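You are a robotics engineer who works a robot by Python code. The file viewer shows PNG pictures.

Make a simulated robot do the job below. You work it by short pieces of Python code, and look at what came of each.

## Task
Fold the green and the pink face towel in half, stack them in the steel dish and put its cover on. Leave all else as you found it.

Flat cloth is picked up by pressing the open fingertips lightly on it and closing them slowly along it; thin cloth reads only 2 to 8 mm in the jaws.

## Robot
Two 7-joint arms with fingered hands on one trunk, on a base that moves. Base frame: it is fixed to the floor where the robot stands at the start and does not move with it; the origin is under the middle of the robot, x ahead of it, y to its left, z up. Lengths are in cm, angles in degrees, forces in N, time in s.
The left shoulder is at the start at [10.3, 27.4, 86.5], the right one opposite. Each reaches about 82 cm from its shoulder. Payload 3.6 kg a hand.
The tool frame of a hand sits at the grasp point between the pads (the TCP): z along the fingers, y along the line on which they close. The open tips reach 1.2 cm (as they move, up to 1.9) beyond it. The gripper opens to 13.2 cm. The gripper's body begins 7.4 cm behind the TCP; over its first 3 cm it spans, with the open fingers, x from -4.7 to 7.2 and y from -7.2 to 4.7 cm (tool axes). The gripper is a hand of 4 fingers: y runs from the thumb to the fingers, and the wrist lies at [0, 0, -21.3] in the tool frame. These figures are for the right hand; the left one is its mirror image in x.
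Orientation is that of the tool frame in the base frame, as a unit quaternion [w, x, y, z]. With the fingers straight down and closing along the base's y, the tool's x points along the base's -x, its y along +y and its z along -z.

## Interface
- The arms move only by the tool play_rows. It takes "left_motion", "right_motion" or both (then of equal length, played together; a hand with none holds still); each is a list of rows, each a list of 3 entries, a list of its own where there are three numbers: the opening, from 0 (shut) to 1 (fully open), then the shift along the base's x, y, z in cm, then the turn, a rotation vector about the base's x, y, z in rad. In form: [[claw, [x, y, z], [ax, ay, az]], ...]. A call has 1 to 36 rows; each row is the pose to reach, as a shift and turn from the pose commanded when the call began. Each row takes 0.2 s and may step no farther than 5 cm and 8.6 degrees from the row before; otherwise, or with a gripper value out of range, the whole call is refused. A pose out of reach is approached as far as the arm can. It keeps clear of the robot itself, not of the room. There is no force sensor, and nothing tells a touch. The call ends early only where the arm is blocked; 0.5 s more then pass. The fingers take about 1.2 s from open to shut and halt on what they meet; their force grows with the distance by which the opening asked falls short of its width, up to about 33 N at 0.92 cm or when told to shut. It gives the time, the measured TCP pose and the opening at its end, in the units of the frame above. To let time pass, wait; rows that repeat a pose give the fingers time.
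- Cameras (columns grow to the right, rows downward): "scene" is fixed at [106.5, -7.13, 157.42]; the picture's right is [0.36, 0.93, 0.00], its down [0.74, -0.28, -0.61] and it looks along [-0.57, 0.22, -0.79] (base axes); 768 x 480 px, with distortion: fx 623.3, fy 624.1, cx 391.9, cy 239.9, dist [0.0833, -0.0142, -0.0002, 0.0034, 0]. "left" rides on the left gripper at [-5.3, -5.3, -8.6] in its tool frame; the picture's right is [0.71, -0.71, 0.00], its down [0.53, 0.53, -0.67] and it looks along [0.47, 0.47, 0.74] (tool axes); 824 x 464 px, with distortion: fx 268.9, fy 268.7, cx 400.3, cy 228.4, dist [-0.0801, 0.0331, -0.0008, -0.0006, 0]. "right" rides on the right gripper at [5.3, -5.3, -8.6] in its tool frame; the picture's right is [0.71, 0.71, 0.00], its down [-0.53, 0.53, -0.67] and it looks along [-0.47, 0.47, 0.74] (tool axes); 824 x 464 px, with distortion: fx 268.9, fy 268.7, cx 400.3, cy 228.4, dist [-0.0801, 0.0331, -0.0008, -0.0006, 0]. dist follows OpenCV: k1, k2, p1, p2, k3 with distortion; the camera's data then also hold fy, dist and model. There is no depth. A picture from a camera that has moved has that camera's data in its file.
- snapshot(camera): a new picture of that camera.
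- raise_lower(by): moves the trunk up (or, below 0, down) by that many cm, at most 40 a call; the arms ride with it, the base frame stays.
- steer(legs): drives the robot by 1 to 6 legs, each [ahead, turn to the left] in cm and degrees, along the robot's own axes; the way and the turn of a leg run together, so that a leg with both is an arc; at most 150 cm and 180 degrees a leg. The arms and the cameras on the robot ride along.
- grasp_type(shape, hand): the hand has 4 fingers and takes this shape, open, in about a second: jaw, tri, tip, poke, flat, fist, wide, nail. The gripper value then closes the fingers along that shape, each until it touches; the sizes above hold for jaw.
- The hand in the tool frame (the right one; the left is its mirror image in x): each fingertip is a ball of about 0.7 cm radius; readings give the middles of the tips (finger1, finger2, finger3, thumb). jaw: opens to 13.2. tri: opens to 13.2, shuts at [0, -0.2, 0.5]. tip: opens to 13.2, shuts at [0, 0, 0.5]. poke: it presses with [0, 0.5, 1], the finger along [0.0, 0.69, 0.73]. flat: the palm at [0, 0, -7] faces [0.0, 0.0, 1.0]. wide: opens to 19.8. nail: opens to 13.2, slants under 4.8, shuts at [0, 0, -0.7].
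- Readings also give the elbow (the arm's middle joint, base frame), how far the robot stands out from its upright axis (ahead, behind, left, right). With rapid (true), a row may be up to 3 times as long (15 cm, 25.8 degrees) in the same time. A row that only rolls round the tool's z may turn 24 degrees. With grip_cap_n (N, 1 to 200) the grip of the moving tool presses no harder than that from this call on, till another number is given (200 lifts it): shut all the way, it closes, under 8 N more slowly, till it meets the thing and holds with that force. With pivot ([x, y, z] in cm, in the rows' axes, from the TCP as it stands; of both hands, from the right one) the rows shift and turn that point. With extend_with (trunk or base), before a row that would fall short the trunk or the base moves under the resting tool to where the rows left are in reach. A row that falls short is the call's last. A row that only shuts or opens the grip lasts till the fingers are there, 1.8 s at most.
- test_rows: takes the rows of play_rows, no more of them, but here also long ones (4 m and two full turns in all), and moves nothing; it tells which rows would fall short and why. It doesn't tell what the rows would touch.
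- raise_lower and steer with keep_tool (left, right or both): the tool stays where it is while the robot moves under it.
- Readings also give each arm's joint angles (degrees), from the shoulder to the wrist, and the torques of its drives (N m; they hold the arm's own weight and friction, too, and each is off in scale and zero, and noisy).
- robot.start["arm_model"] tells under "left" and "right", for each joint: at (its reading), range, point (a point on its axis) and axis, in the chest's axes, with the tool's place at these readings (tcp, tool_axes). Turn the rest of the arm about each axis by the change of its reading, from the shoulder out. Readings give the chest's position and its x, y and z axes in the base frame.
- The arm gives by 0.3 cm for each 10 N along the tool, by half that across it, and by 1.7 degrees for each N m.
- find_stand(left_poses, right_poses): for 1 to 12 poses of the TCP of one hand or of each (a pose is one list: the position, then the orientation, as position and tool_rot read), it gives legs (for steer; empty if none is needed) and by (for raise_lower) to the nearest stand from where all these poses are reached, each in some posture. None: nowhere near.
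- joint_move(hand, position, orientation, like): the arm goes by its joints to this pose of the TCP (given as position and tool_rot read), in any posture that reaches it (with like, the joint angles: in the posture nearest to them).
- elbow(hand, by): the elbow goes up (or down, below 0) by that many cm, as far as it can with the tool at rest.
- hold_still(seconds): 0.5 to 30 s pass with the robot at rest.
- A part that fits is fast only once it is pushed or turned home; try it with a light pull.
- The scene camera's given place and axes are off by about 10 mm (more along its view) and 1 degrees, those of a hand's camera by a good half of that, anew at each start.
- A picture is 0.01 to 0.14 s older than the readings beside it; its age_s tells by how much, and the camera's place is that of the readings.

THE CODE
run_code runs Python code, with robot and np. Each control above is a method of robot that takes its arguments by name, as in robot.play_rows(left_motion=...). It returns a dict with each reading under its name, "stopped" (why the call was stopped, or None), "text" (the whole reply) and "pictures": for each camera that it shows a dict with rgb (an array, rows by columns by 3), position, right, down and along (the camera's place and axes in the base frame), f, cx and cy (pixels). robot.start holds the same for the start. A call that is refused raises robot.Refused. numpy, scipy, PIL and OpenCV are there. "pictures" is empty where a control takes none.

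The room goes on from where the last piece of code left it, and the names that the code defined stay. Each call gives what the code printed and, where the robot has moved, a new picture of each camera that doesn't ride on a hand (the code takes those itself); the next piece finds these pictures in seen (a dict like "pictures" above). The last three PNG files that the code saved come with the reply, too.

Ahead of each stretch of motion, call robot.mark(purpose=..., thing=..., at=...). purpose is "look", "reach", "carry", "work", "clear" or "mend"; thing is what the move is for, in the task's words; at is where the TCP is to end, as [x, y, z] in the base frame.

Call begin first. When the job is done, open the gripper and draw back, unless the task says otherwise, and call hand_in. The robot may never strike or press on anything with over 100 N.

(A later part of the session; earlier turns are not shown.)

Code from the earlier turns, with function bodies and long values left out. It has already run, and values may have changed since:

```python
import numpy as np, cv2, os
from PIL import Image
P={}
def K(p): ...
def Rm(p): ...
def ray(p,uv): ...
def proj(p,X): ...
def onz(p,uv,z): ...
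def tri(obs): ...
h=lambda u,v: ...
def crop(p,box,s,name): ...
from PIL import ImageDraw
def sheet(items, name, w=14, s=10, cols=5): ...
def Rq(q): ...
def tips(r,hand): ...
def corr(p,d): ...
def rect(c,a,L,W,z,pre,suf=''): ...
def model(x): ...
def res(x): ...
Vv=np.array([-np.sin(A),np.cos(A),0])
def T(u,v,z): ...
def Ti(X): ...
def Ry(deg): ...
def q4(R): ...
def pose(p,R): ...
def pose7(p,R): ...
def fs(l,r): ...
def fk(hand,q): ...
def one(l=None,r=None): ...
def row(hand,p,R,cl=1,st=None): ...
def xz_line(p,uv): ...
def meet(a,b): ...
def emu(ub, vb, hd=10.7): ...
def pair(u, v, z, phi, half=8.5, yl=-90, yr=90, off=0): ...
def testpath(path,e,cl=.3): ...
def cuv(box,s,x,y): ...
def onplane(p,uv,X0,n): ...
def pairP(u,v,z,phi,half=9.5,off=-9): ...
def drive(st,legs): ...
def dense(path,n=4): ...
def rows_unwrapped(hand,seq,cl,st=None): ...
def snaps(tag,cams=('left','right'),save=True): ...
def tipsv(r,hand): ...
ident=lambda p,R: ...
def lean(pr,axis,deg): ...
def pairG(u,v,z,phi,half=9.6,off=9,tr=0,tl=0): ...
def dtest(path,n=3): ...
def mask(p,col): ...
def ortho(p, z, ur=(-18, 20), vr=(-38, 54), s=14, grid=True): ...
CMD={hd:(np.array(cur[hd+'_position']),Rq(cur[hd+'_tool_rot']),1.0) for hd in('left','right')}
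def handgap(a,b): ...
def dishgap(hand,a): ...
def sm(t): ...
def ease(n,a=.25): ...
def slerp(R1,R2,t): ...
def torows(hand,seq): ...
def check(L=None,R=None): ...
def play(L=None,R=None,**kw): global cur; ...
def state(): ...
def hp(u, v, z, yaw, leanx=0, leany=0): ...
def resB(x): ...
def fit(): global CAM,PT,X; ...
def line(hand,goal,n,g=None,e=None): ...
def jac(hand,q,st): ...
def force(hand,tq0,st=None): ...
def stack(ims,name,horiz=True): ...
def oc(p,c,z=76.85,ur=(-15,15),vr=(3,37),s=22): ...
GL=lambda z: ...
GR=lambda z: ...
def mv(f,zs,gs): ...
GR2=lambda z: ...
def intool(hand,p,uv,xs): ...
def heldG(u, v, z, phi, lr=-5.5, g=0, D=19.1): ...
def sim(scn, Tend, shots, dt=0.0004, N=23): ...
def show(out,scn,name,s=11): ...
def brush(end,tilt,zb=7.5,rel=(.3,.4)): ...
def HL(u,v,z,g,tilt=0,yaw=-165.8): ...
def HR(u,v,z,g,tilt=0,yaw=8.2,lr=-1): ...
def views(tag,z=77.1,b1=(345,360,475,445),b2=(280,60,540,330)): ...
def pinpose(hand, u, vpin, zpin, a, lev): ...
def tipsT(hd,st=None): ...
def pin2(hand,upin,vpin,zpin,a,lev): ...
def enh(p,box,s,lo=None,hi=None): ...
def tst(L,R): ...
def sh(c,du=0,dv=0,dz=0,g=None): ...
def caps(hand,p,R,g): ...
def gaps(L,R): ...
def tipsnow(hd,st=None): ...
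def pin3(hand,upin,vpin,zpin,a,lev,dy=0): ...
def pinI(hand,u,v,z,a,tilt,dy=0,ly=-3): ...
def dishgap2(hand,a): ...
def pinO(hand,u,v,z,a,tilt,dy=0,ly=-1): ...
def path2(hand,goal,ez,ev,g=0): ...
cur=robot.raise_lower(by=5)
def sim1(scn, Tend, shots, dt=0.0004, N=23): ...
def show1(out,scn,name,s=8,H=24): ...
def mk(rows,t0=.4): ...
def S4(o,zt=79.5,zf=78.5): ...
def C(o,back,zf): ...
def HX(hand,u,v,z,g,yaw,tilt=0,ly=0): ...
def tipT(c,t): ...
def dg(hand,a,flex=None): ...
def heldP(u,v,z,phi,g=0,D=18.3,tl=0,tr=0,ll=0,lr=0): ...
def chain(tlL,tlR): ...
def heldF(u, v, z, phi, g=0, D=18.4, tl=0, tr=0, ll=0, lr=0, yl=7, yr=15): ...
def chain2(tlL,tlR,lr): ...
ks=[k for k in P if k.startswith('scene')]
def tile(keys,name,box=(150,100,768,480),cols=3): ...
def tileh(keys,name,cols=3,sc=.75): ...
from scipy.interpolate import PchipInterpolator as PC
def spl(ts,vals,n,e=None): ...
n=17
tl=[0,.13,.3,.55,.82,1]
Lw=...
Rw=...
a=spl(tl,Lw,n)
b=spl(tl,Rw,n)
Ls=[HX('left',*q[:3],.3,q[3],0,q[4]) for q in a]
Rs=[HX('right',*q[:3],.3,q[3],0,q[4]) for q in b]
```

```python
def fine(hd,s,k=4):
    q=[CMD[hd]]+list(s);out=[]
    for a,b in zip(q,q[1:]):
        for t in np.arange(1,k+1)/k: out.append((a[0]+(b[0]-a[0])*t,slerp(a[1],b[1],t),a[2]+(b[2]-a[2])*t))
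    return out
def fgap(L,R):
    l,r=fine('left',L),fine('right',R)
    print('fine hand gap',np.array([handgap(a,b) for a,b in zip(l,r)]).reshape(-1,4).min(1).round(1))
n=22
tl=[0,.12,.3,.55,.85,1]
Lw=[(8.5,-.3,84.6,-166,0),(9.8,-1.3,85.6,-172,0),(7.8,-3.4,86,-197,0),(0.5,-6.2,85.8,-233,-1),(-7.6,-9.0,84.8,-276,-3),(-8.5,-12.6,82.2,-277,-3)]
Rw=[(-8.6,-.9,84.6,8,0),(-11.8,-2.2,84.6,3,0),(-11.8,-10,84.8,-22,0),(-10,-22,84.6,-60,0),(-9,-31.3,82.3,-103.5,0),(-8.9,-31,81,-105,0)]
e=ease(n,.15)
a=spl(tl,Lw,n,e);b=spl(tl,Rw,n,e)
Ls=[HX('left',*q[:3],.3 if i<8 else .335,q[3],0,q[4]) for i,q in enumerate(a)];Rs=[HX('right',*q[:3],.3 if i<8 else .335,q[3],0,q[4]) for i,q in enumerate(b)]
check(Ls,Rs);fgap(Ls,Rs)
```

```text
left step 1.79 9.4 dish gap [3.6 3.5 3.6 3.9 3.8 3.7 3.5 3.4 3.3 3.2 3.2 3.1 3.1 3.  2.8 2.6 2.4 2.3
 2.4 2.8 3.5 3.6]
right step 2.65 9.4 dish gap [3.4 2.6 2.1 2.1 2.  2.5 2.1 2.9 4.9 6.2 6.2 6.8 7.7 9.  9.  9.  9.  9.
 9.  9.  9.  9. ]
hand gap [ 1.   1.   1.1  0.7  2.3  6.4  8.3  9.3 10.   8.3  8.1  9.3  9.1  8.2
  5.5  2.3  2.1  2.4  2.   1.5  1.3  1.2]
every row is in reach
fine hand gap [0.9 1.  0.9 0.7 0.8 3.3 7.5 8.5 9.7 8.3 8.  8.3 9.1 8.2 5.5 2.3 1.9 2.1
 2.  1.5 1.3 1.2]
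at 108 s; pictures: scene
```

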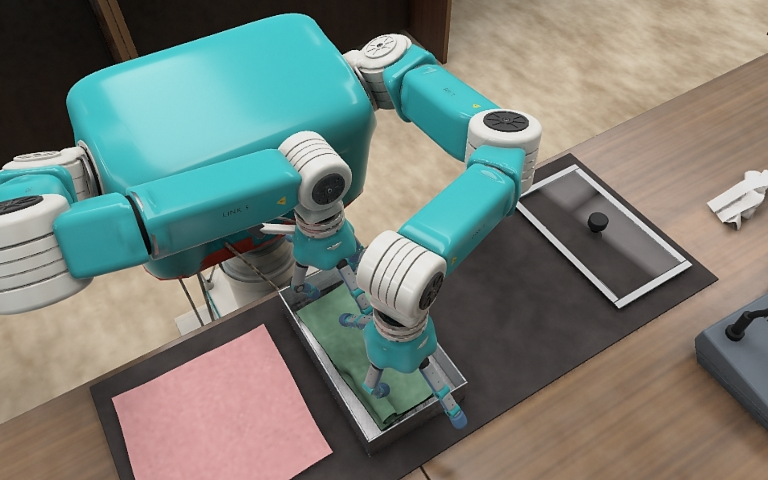

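```python
n=25;e=ease(n,.15)
a=spl(tl,Lw,n,e);b=spl(tl,Rw,n,e)
Ls=[HX('left',*q[:3],.3 if i<9 else .36,q[3],0,q[4]) for i,q in enumerate(a)];Rs=[HX('right',*q[:3],.3 if i<9 else .36,q[3],0,q[4]) for i,q in enumerate(b)]
check(Ls,Rs);fgap(Ls,Rs)
robot.mark(purpose='reach',thing='pink face towel',at=list(map(float,HX('right',-8.9,-31,77.1,0,0)[0])))
play(Ls,Rs)
o=snaps('46',('scene','left','right'),save=False)
stack([Image.fromarray(o['left']['rgb']),Image.fromarray(o['right']['rgb'])],'hands.png',False)
stack([oc(o[c],c,76.7,(-17,13),(-37,-5),22) for c in('left','right','scene')],'top.png')
```

```text
left step 1.59 8.3 dish gap [3.6 3.5 3.5 3.7 3.9 3.8 3.6 3.5 3.4 3.3 3.2 3.2 3.2 3.2 3.1 3.  2.8 2.6
 2.5 2.4 2.3 2.5 3.  3.5 3.6]
right step 2.34 8.4 dish gap [3.4 2.8 2.2 2.  2.1 2.1 2.5 2.1 2.8 4.3 6.3 6.2 6.4 7.  7.9 9.  9.  9.
 9.  9.  9.  9.  9.  9.  9. ]
hand gap [ 0.9  1.   1.   1.   0.9  3.4  7.1  8.4  9.2 10.2  8.6  7.9  8.4  9.3
  8.7  8.1  5.7  2.7  1.9  2.4  2.3  1.9  1.4  1.2  1.2]
every row is in reach
fine hand gap [0.9 1.  0.9 0.9 0.7 1.3 4.3 8.1 8.5 9.5 8.6 7.9 7.9 8.7 8.7 8.1 5.7 2.7
 1.9 2.  2.3 1.9 1.4 1.2 1.2]
t 113.9 stopped None
left [ -8.68 -12.65  82.34] err [-0.17 -0.08  0.14] [-0.    0.13  0.44] gap 4.7 
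  tips [[-9.7, -0.06, -0.99], [-0.04, 3.14, 0.65], [9.63, -0.04, -1.03], [-0.06, -3.11, 0.46]] 
  tq [13.38, 5.83, 5.97, -0.76, 0.09, -0.16, 0.03] q [121.1, 11.4, -68.7, 81.0, 105.3, -97.4, -89.0]
right [ -8.83 -31.04  81.24] err [ 0.08 -0.03  0.24] [0.   0.   0.17] gap 4.61 
  tips [[9.29, 0.02, -0.68], [-0.05, 3.03, 0.6], [-9.48, 0.03, -0.93], [0.06, -3.08, 0.5]] 
  tq [7.7, -2.24, 4.72, -2.14, 0.18, -0.04, -0.08] q [136.2, 90.8, -108.3, 132.1, 114.9, -80.0, 74.9]
at 114 s; pictures: scene, hands.png
```

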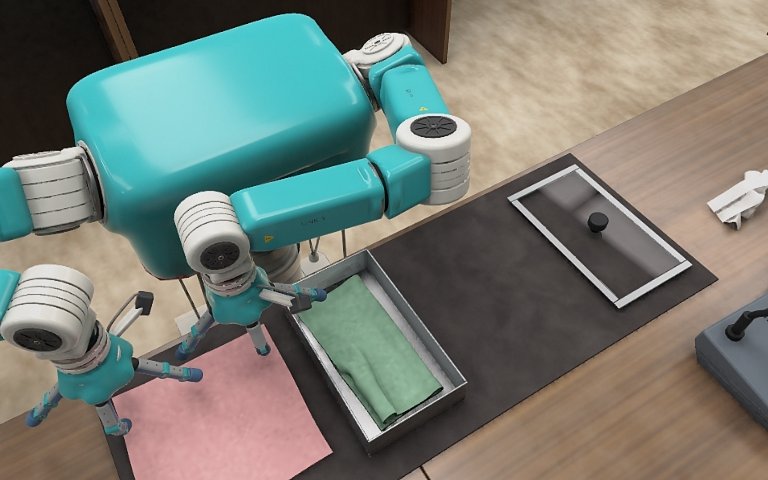

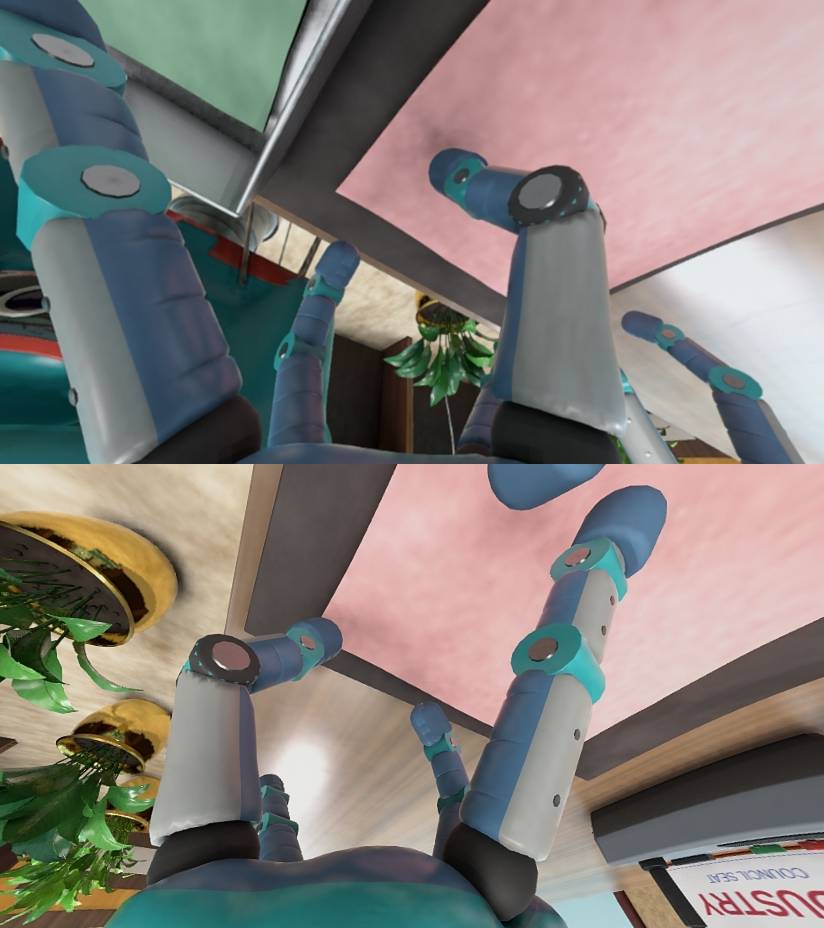

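View /tmp/top.png

```text
The path /tmp/top.png does not exist. Please provide a valid path.
```

```python
print(CAM.keys())
stack([oc(o[c],c,76.7,(-17,13),(-37,-5),22) for c in('left','right')],'top.png')
crop(o['scene'],(270,230,490,470),5,'g.png')
```

```text
dict_keys(['scene', 'left', 'right'])
at 114 s; pictures: top.png, g.png
```

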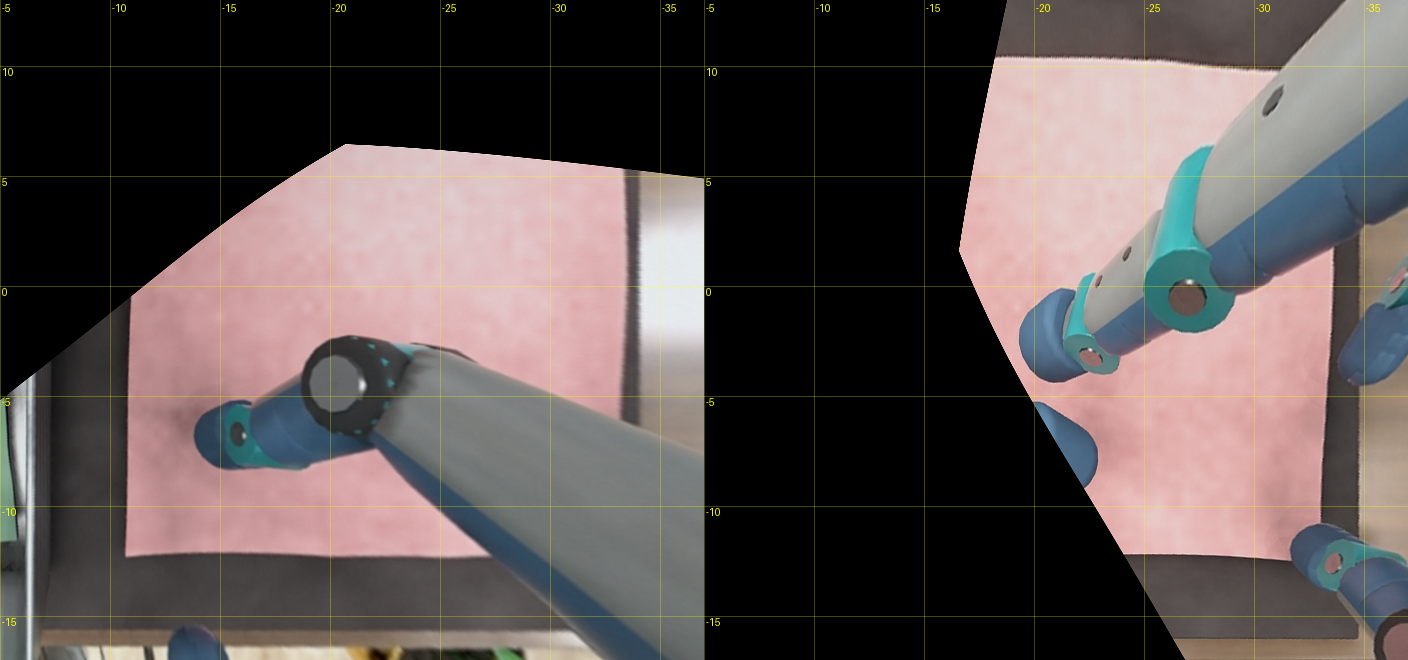

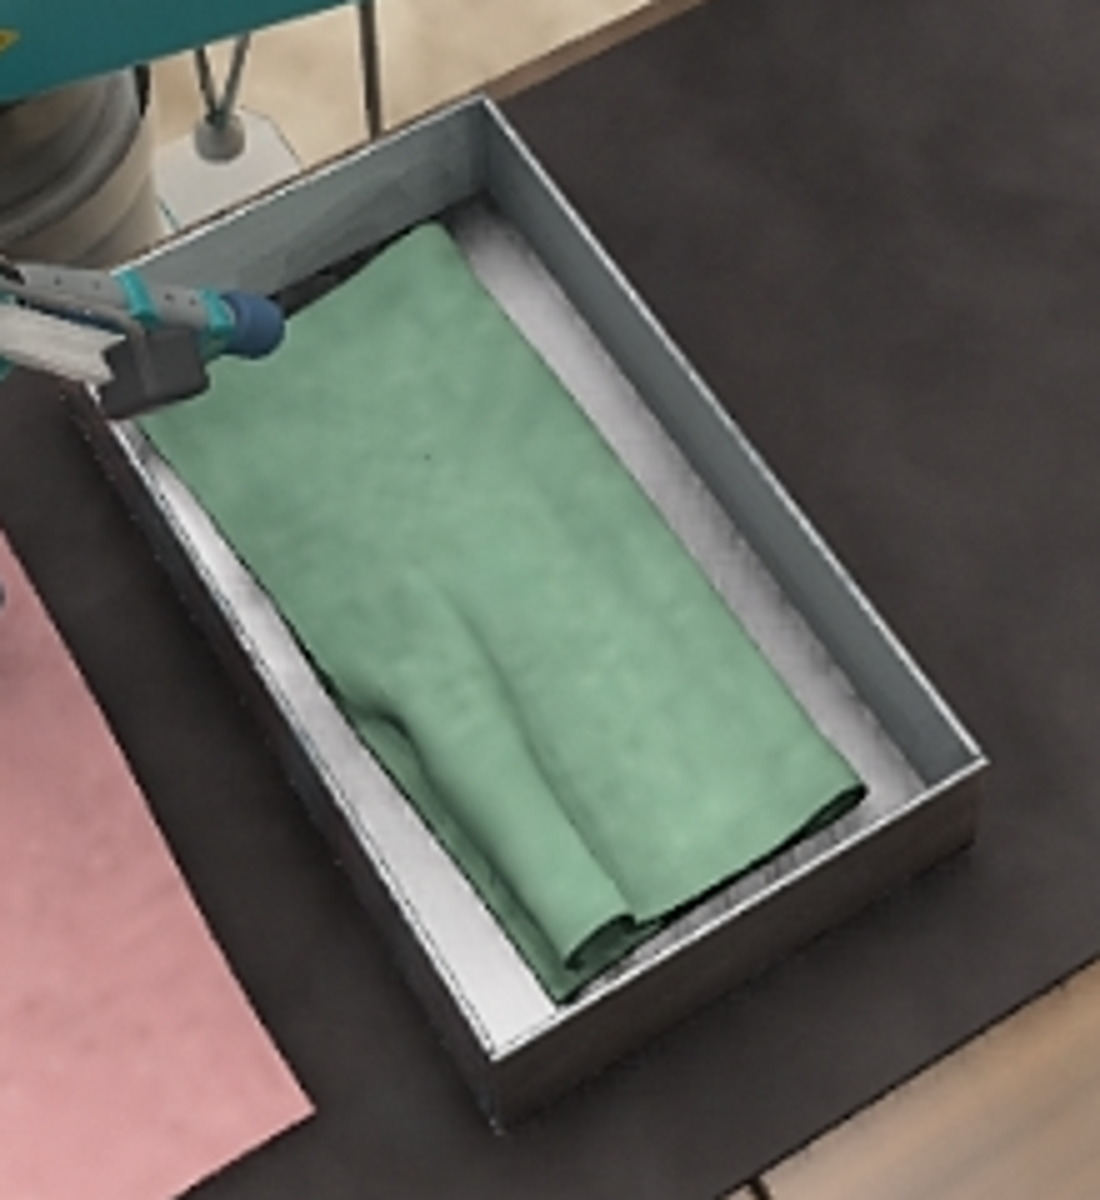

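```python
TQ={hd:np.array(cur[hd+'_joint torques']) for hd in('left','right')}
gL=HX('left',-8.3,-12.3,77.25,.36,-277,0,-3);gR=HX('right',-9.05,-31.05,77.1,.36,-105)
e=[.2,.48,.74,.91,1]
Ls=line('left',gL,5,e=e);Rs=line('right',gR,5,e=e)
check(Ls,Rs)
print(dg('left',gL),dg('left',sh(gL,dv=.6,dz=-.1),0))
print(tipT(gL,[0,3.12,.55]),tipT(gL,[0,-3.12,.55]),tipT(gR,[0,-3.05,.55]),tipT(gR,[0,3.05,.55]))
print(tipT(gL,[-9.7,0,-1]),tipT(gL,[9.63,0,-1]),tipT(gR,[9.3,0,-.7]),tipT(gR,[-9.5,0,-.9]))
```

```text
left step 1.39 0.0 dish gap [2.9 1.9 1.1 0.6 0.2]
right step 1.09 0.0 dish gap [9 9 9 9 9]
hand gap [1.1 1.1 1.1 1.1 1. ]
every row is in reach
(np.float64(8.41), np.float64(0.2), np.float64(3.44), np.float64(4.32)) (np.float64(7.8), np.float64(-0.15), np.float64(2.96), np.float64(3.44))
[-11.39 -11.89  76.7 ] [ -5.2  -12.65  76.7 ] [-12.   -30.26  76.55] [ -6.1  -31.84  76.55]
[-7.13 -2.74 78.76] [ -9.48 -21.9   77.74] [ -6.64 -22.07  77.8 ] [-11.51 -40.23  78.  ]
at 114 s; pictures: scene
```

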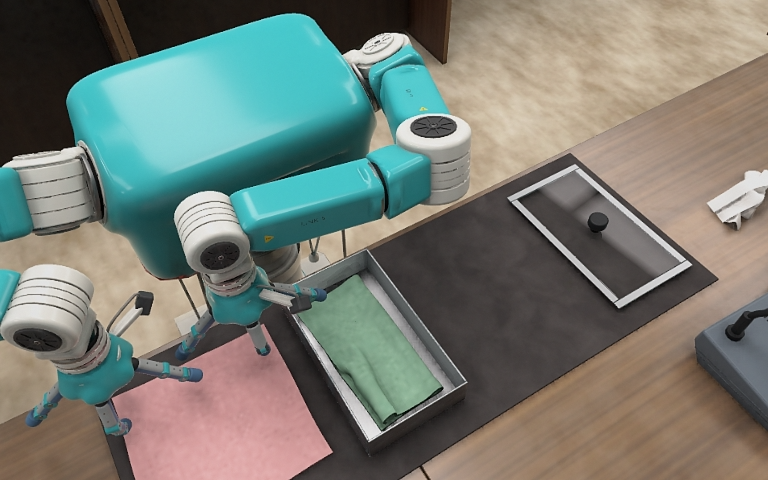

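```python
play(Ls,Rs)
for hd in TQ: print(hd,force(hd,TQ[hd])[:2])
o=snaps('47',('scene','left','right'),save=False)
stack([Image.fromarray(o['left']['rgb']),Image.fromarray(o['right']['rgb'])],'hands.png',False)
stack([oc(o['left'],'left',76.8,(-16,-2),(-19,-6),45),oc(o['right'],'right',76.8,(-16,-2),(-37,-24),45)],'top.png')
for hd in TQ: print([Ti(x).round(2) for x in tipsnow(hd)])
```

```text
t 115.4 stopped None
left [ -8.35 -12.56  77.88] err [ 0.   -0.26  0.63] [-0.25  0.06 -0.13] gap 4.91 
  tips [[-9.7, -0.06, -0.99], [-0.01, 3.16, 0.53], [9.63, -0.04, -1.03], [-0.06, -3.11, 0.46]] 
  tq [9.21, 3.77, 2.12, -0.16, -0.09, -0.13, 0.01] q [117.8, 11.4, -72.7, 84.2, 102.6, -92.8, -88.5]
right [ -9.07 -31.26  77.88] err [ 0.02 -0.21  0.78] [-0.1  -0.56  0.17] gap 4.86 
  tips [[9.29, 0.02, -0.68], [0.0, 3.03, 0.49], [-9.48, 0.03, -0.93], [0.06, -3.08, 0.5]] 
  tq [4.35, -3.22, 1.88, -0.6, 0.36, 0.66, 0.02] q [132.0, 90.7, -109.7, 134.8, 109.7, -75.8, 76.8]
left (array([-0.62, -0.2 , 13.13]), 12.981680349590539)
right (array([ 0.04, -2.67, 13.52]), 12.390447212647965)
[array([-11.48, -12.13,  77.36]), array([ -5.25, -12.86,  77.42])]
[array([ -6.14, -32.04,  77.42]), array([-12.03, -30.41,  77.35])]
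at 115 s; pictures: scene, hands.png, top.png
```

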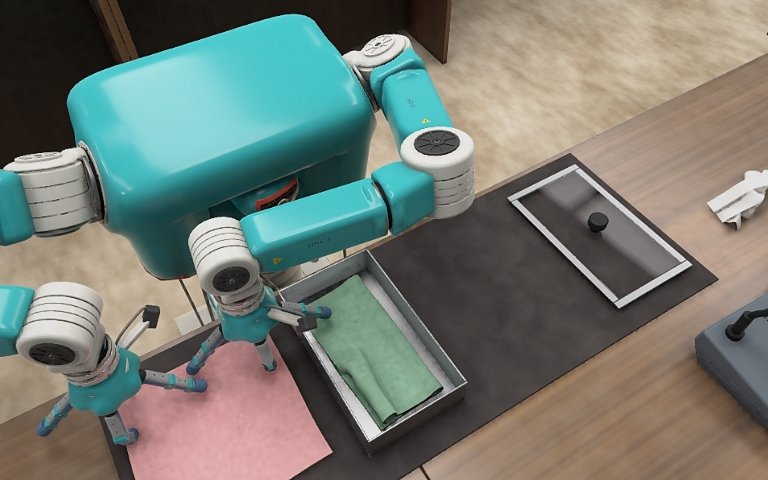

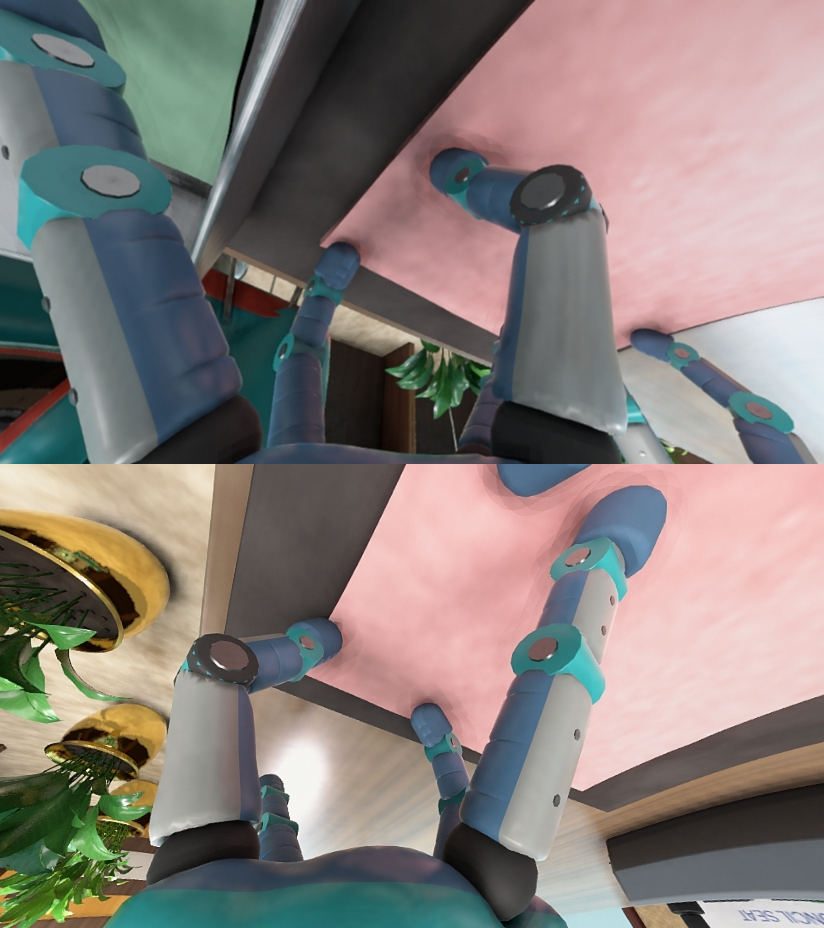

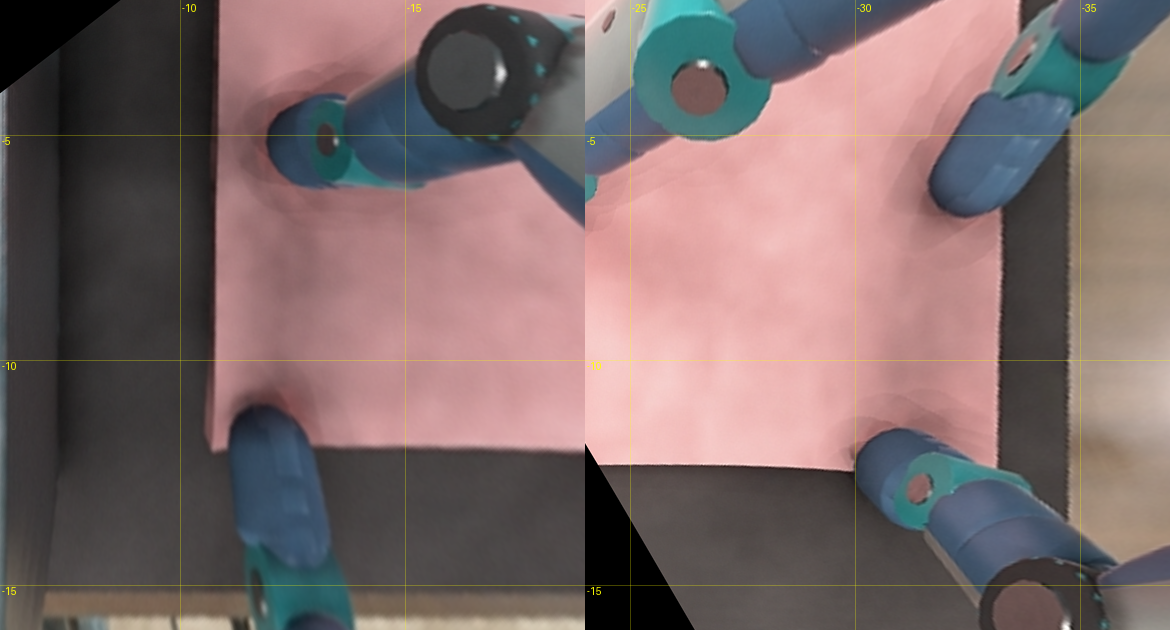

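```python
gs=[.3,.24,.18,.12,.06,0,0]
fr=np.array([.17,.34,.5,.67,.84,1,1])
Ls=[sh(gL,dv=.6*f,dz=-.15*f,g=g) for f,g in zip(fr,gs)];Rs=[sh(gR,dv=.4*f,dz=-.15*f,g=g) for f,g in zip(fr,gs)]
play(Ls,Rs)
for hd in TQ: print(hd,force(hd,TQ[hd])[:2])
o=snaps('48',('scene','left','right'),save=False)
stack([Image.fromarray(o['left']['rgb']),Image.fromarray(o['right']['rgb'])],'hands.png',False)
stack([enh(o['left'],(280,110,560,330),3,20,230),enh(o['right'],(270,110,550,330),3,20,240)],'z.png')
```

```text
t 117.6 stopped None
left [ -8.51 -12.06  77.67] err [-0.14 -0.39  0.57] [-0.4  -0.27 -0.22] gap 1.43 
  tips [[-7.93, 0.0, 0.17], [0.04, 0.65, 0.06], [8.35, -0.06, 0.03], [0.0, -1.02, 0.26]] 
  tq [9.9, 3.4, 2.65, 0.65, 0.64, -0.52, 0.1] q [117.4, 12.4, -72.7, 85.8, 102.2, -92.6, -87.9]
right [ -9.1  -30.76  77.59] err [-0.03 -0.11  0.64] [0.01 0.16 0.17] gap 1.51 
  tips [[7.94, 0.02, 0.23], [-0.01, 0.57, 0.11], [-7.72, 0.0, 0.26], [0.02, -0.98, 0.35]] 
  tq [5.67, -2.08, 2.69, -2.21, -0.84, 0.95, 0.0] q [131.8, 89.8, -109.6, 135.1, 109.9, -75.2, 77.6]
left (array([ 2.9 , -1.67, 10.63]), 11.786568582286058)
right (array([-4.36, -0.71, 10.15]), 7.059501433783207)
at 118 s; pictures: scene, hands.png, z.png
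```

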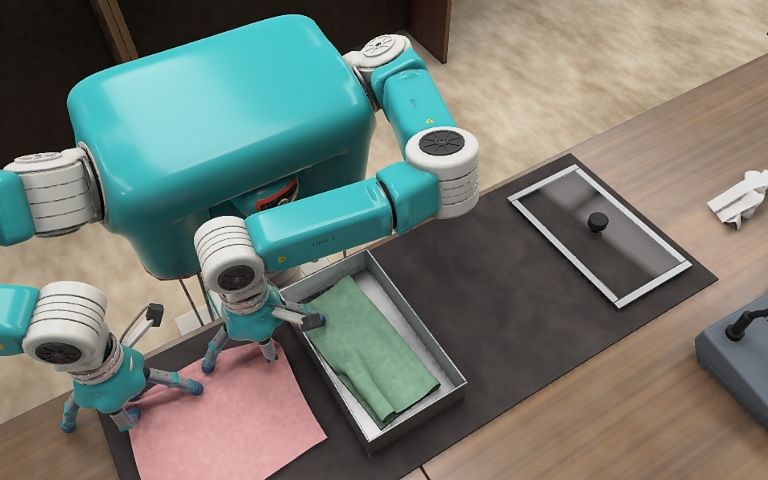

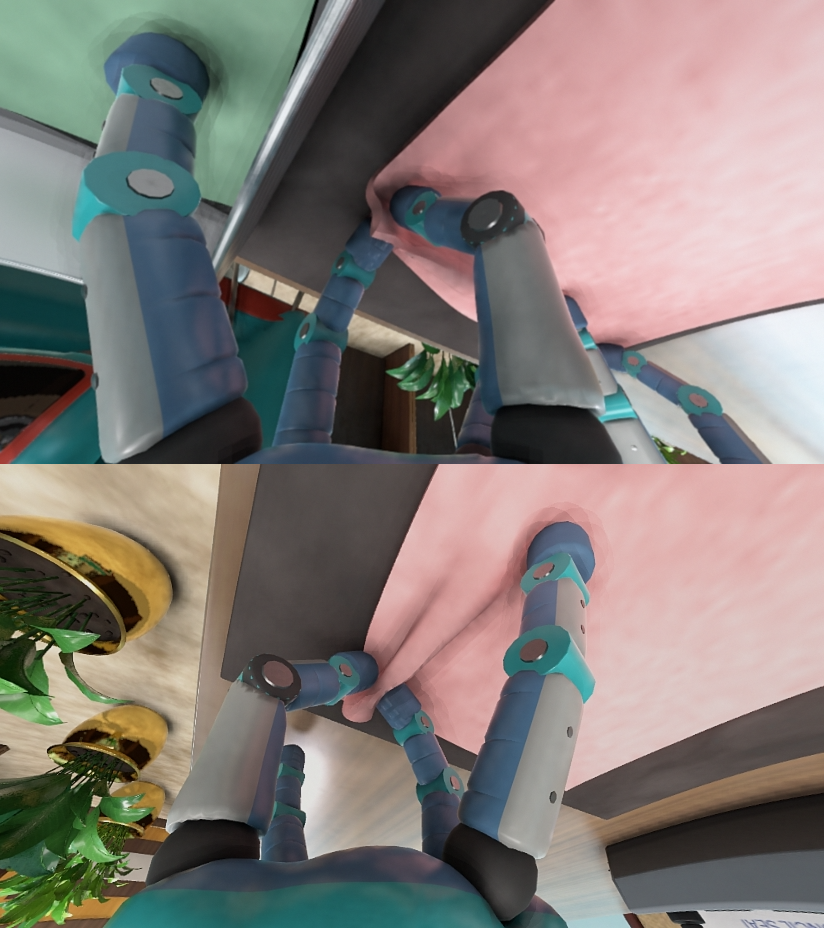

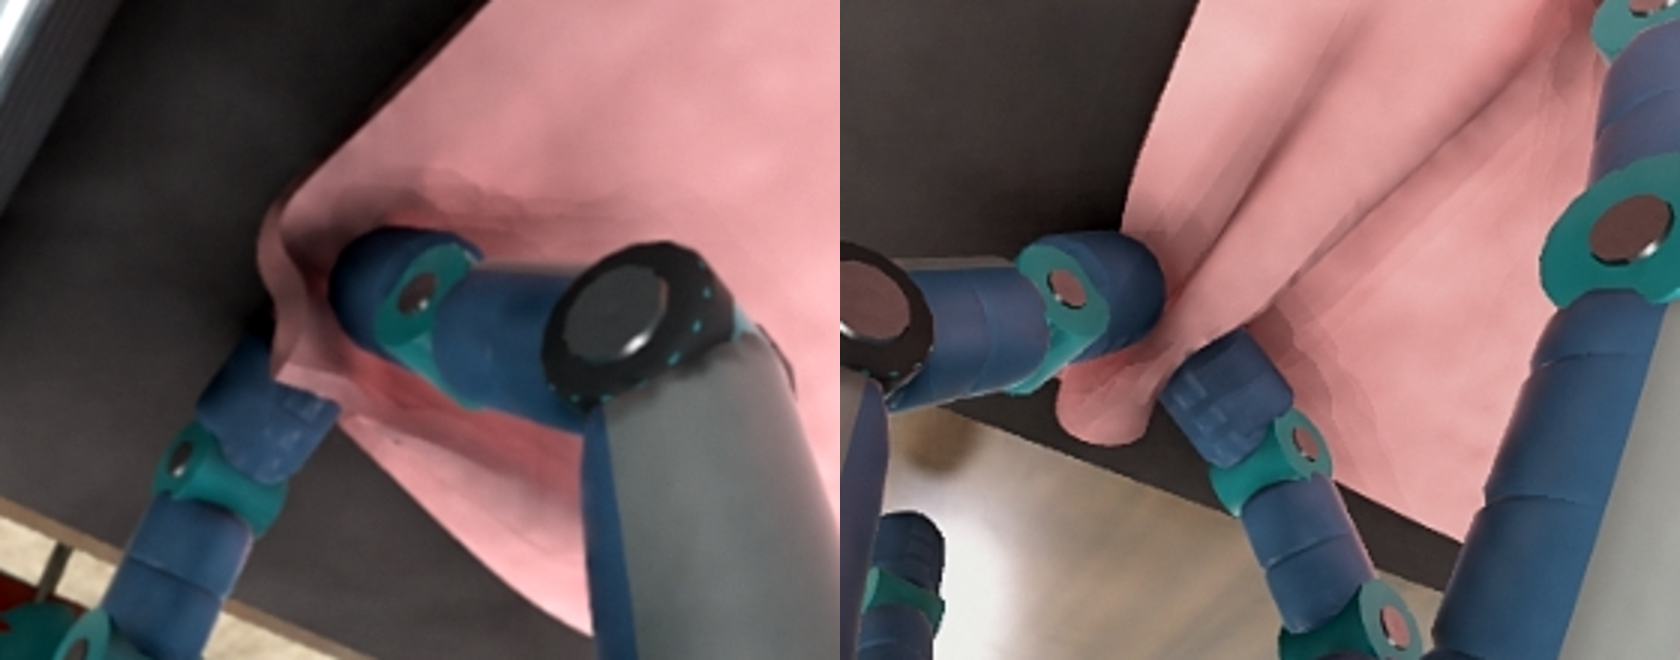

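```python
stack([oc(P['scene46'],'scene',77.3,(-15,15),(-10,10),30),oc(P['scene48'],'scene',77.3,(-15,15),(-10,10),30)],'top.png')
stack([oc(P['left47'],'left',77.3,(-15,0),(-10,3),50),oc(P['left48'],'left',77.3,(-15,0),(-10,3),50)],'top2.png')
stack([enh(P['scene46'],(270,240,400,350),6,20,220),enh(P['scene48'],(270,240,400,350),6,20,220)],'z.png')
p,R_=tipsT('left');print([Ti(p+R_.apply(t)).round(2) for t in cur['left_fingertips']])
```

```text
[array([-7.51, -4.19, 77.86]), array([ -9.16, -12.02,  77.61]), array([ -9.49, -20.34,  77.26]), array([ -7.49, -12.18,  77.41])]
at 118 s; pictures: top.png, top2.png, z.png
```

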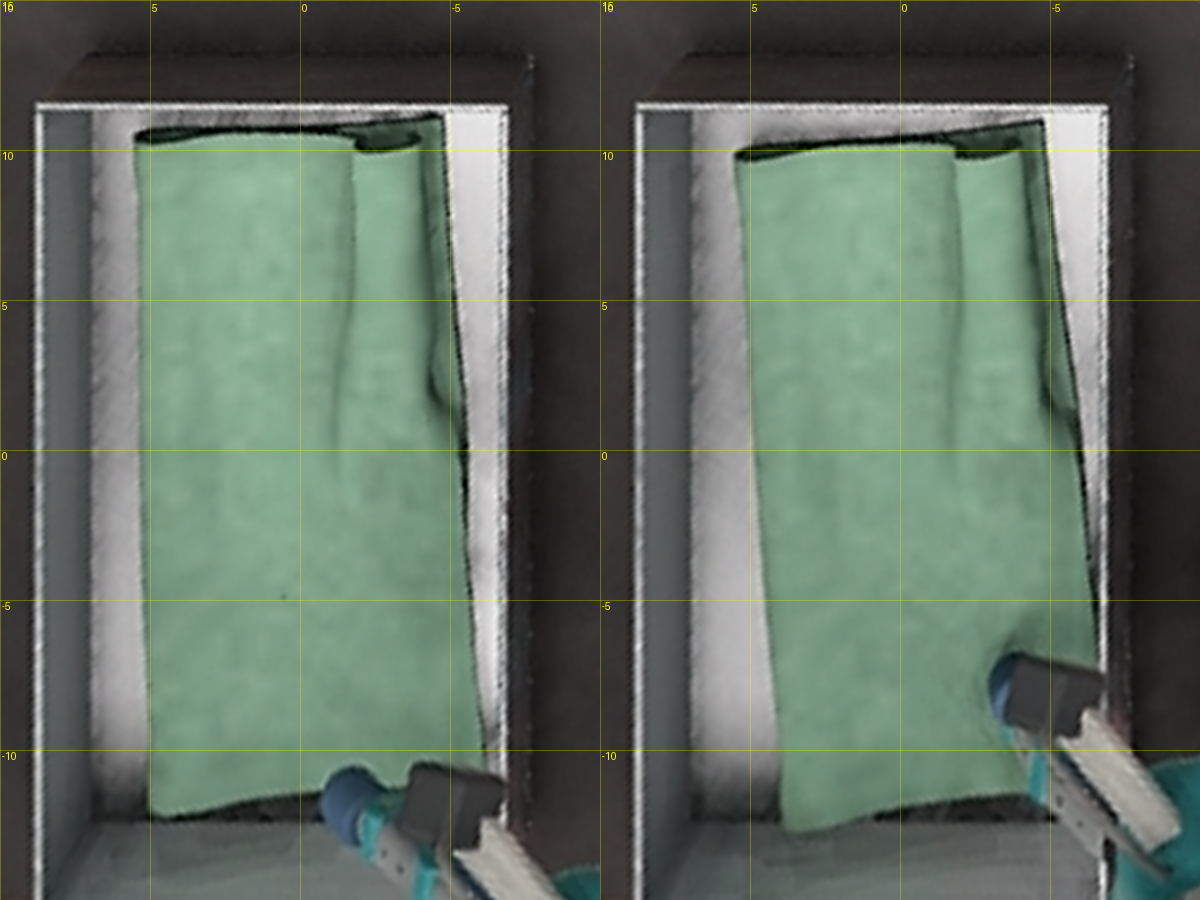

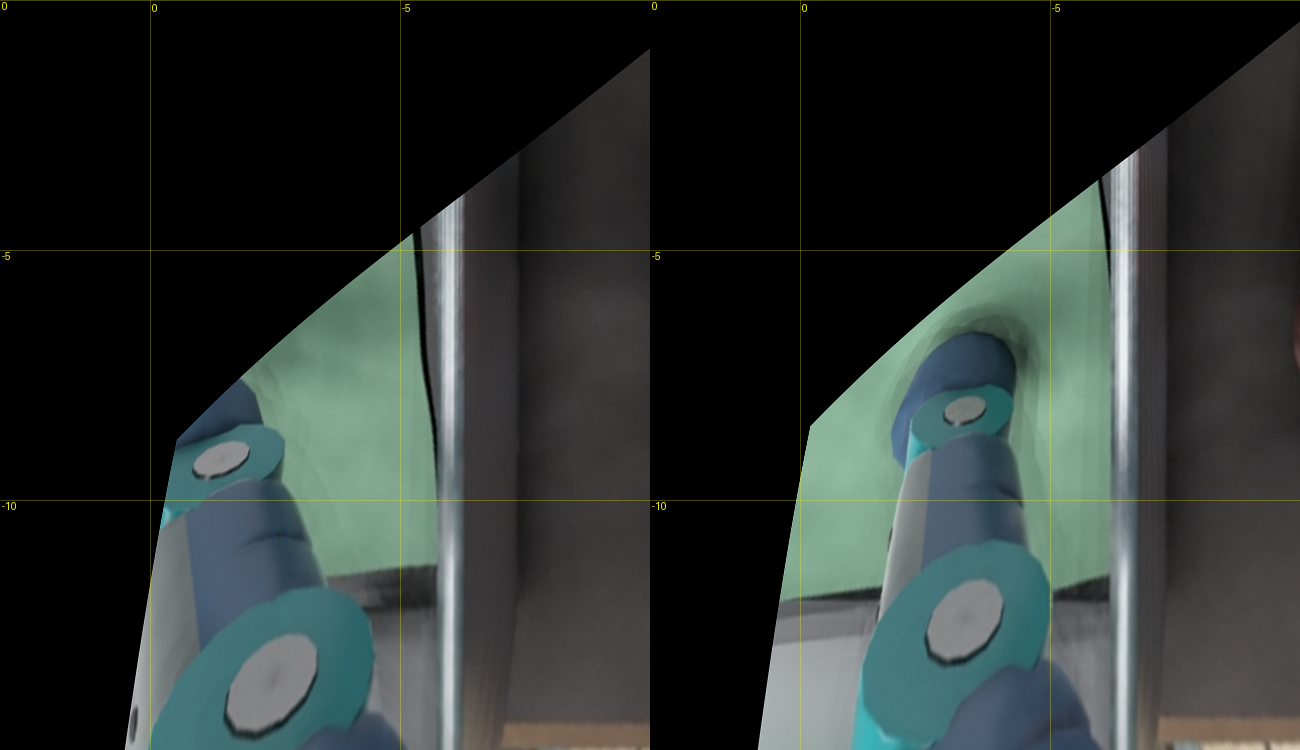

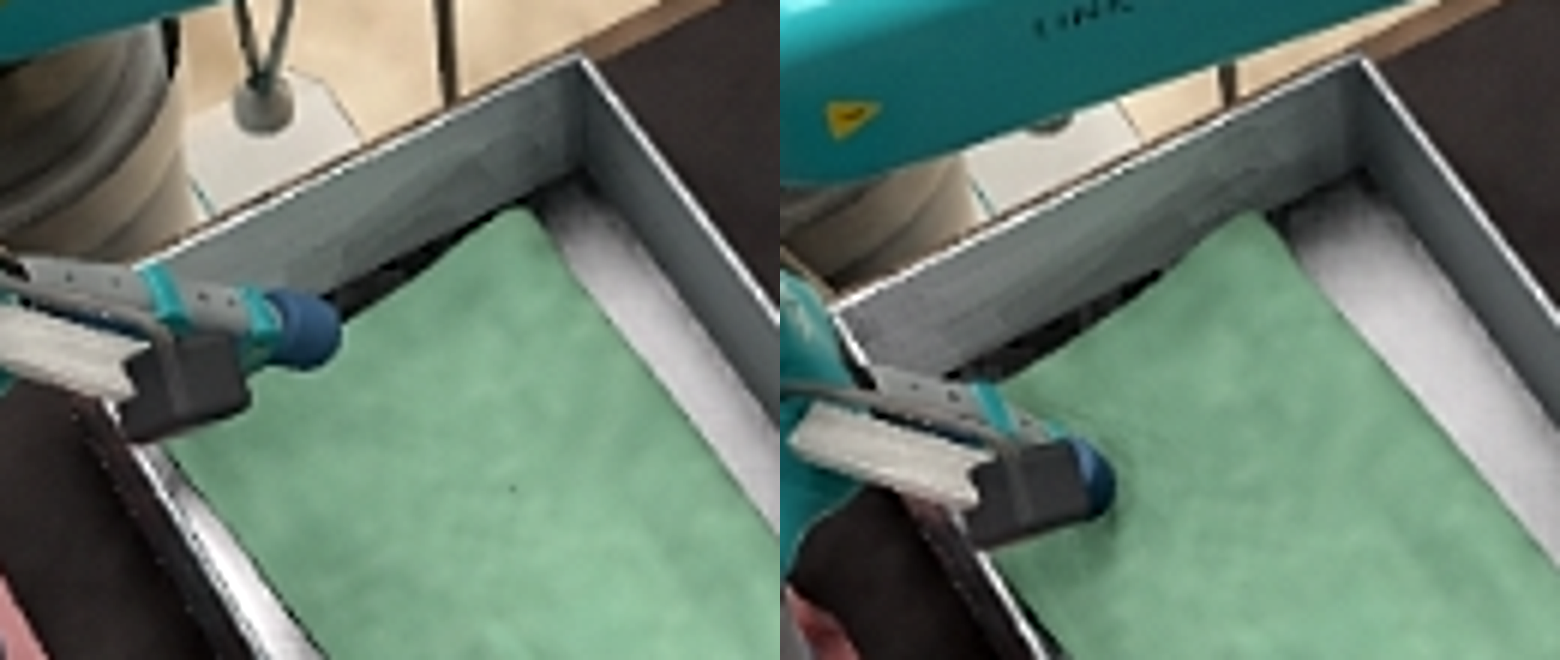

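```python
cL,cR=CMD['left'],CMD['right']
st_=[(0,.45,.1),(0,1.05,.2),(0,1.55,.4),(.1,1.75,1.3),(.4,1.7,2.8),(.8,1.55,4.4),(1.1,1.45,5.4)]
Ls=[sh(cL,*s) for s in st_];Rs=[sh(cR,s[0],s[1]-.2*min(1,s[1]),s[2]) for s in st_]
check(Ls,Rs)
robot.mark(purpose='carry',thing='pink face towel',at=list(map(float,T(9.3,-8,97))))
play(Ls,Rs)
o=snaps('49',('scene','left','right'),save=False)
stack([Image.fromarray(o['left']['rgb']),Image.fromarray(o['right']['rgb'])],'hands.png',False)
stack([enh(o['left'],(280,110,560,330),3,20,230),enh(o['right'],(270,110,550,330),3,20,240)],'z.png')
```

```text
left step 1.66 0.0 dish gap [0.3 0.9 1.4 1.2 1.3 1.7 1.9]
right step 1.66 0.0 dish gap [9 9 9 9 9 9 9]
hand gap [2.2 2.3 2.3 2.3 2.3 2.3 2.3]
every row is in reach
t 120.0 stopped None
left [ -7.25 -10.38  82.64] err [-0.03 -0.14  0.14] [ 0.08  0.07 -0.05] gap 1.27 
  tips [[-7.5, -0.08, 0.41], [0.0, 0.62, 0.17], [7.46, -0.05, 0.44], [0.0, -1.02, 0.26]] 
  tq [12.68, 4.64, 5.45, -1.01, -0.02, -0.07, 0.07] q [121.3, 16.2, -69.6, 84.3, 106.9, -97.1, -90.9]
right [ -7.88 -29.31  82.62] err [0.05 0.1  0.27] [ 0.09  0.24 -0.16] gap 1.47 
  tips [[7.58, 0.08, 0.45], [-0.01, 0.57, 0.11], [-7.52, 0.0, 0.29], [-0.04, -0.94, 0.28]] 
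  tq [7.2, -1.94, 3.95, -2.09, 0.06, 0.04, -0.04] q [138.0, 87.1, -106.7, 128.9, 118.1, -81.0, 76.2]
at 120 s; pictures: scene, hands.png, z.png
```

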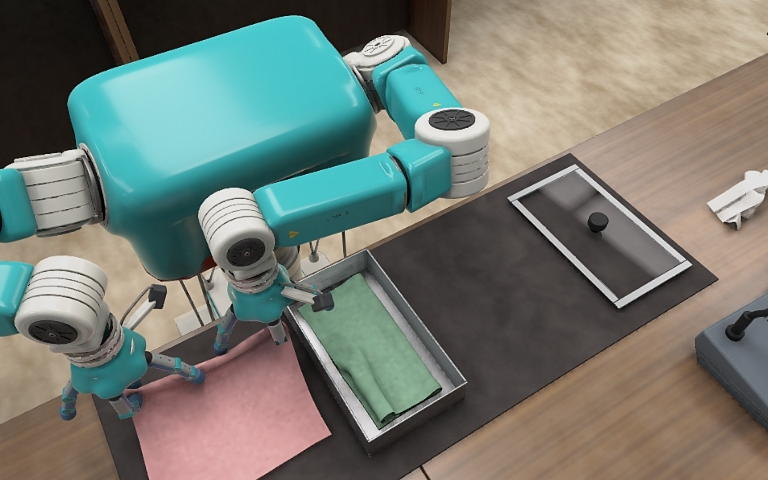

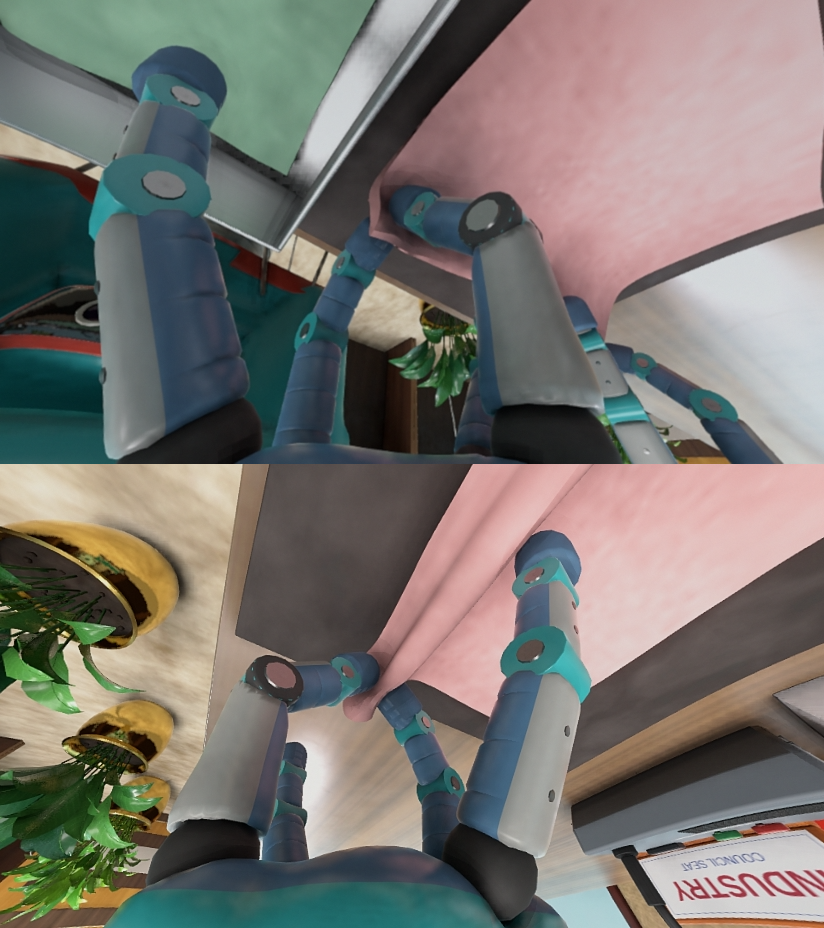

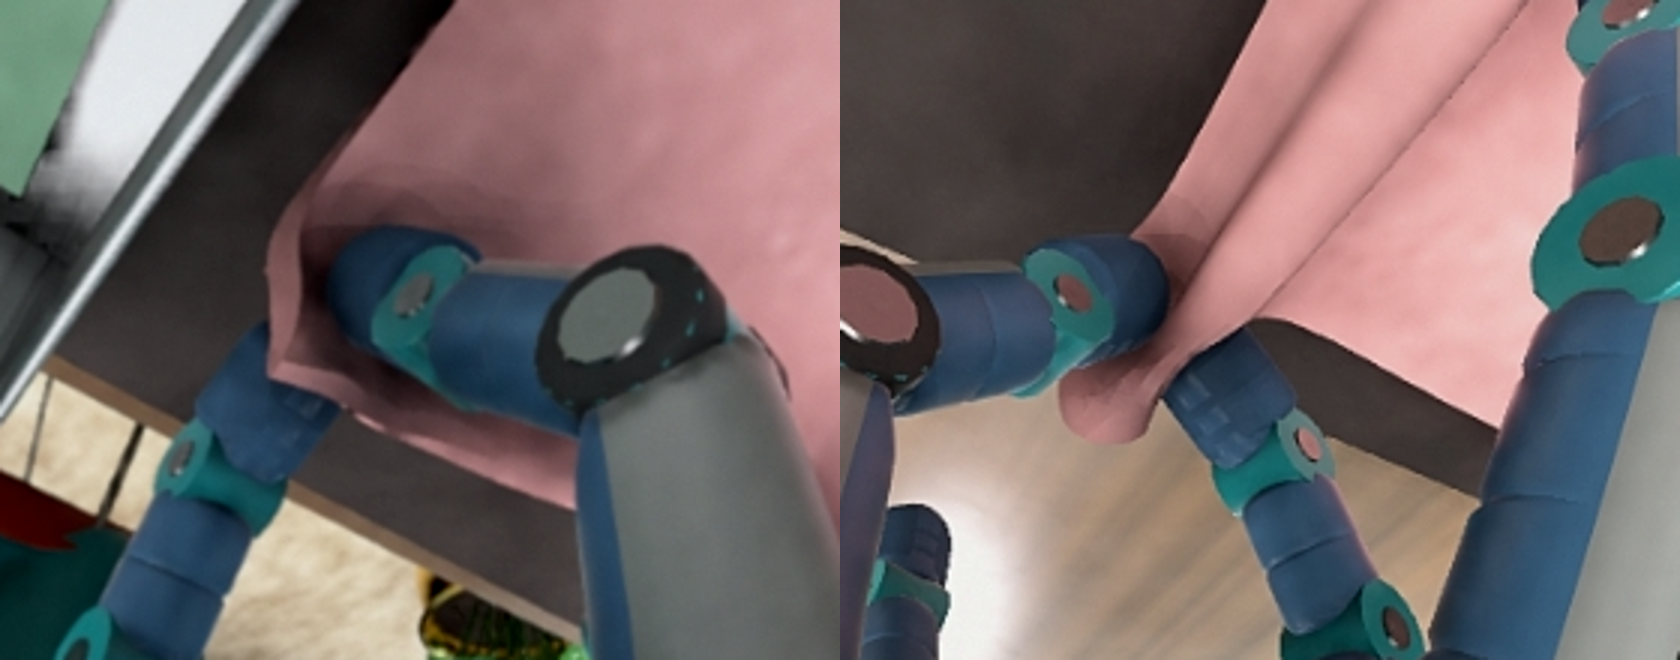

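```python
stack([oc(P['scene'],'scene',76.7,(-15,15),(-36,10),18),oc(o['scene'],'scene',76.7,(-15,15),(-36,10),18)],'top.png')
crop(o['scene'],(90,290,350,480),6,'z.png')
stack([oc(o['left'],'left',76.7,(-15,15),(-36,-6),25),oc(o['right'],'right',76.7,(-15,15),(-36,-6),25)],'top2.png')
pl=corr(o['left'],CAM['left']);org,d=ray(pl,cuv((280,110),3,272,378))
for vv in(-8.6,-9,-9.4,-9.8): 
    t=(vv-Ti(org)[1])/(d@Vv);print(Ti(org+d*t).round(2))
```

```text
[-5.71 -8.6  85.33]
[-6.5  -9.   84.36]
[-7.3  -9.4  83.38]
[-8.09 -9.8  82.41]
at 120 s; pictures: top.png, z.png, top2.png
```

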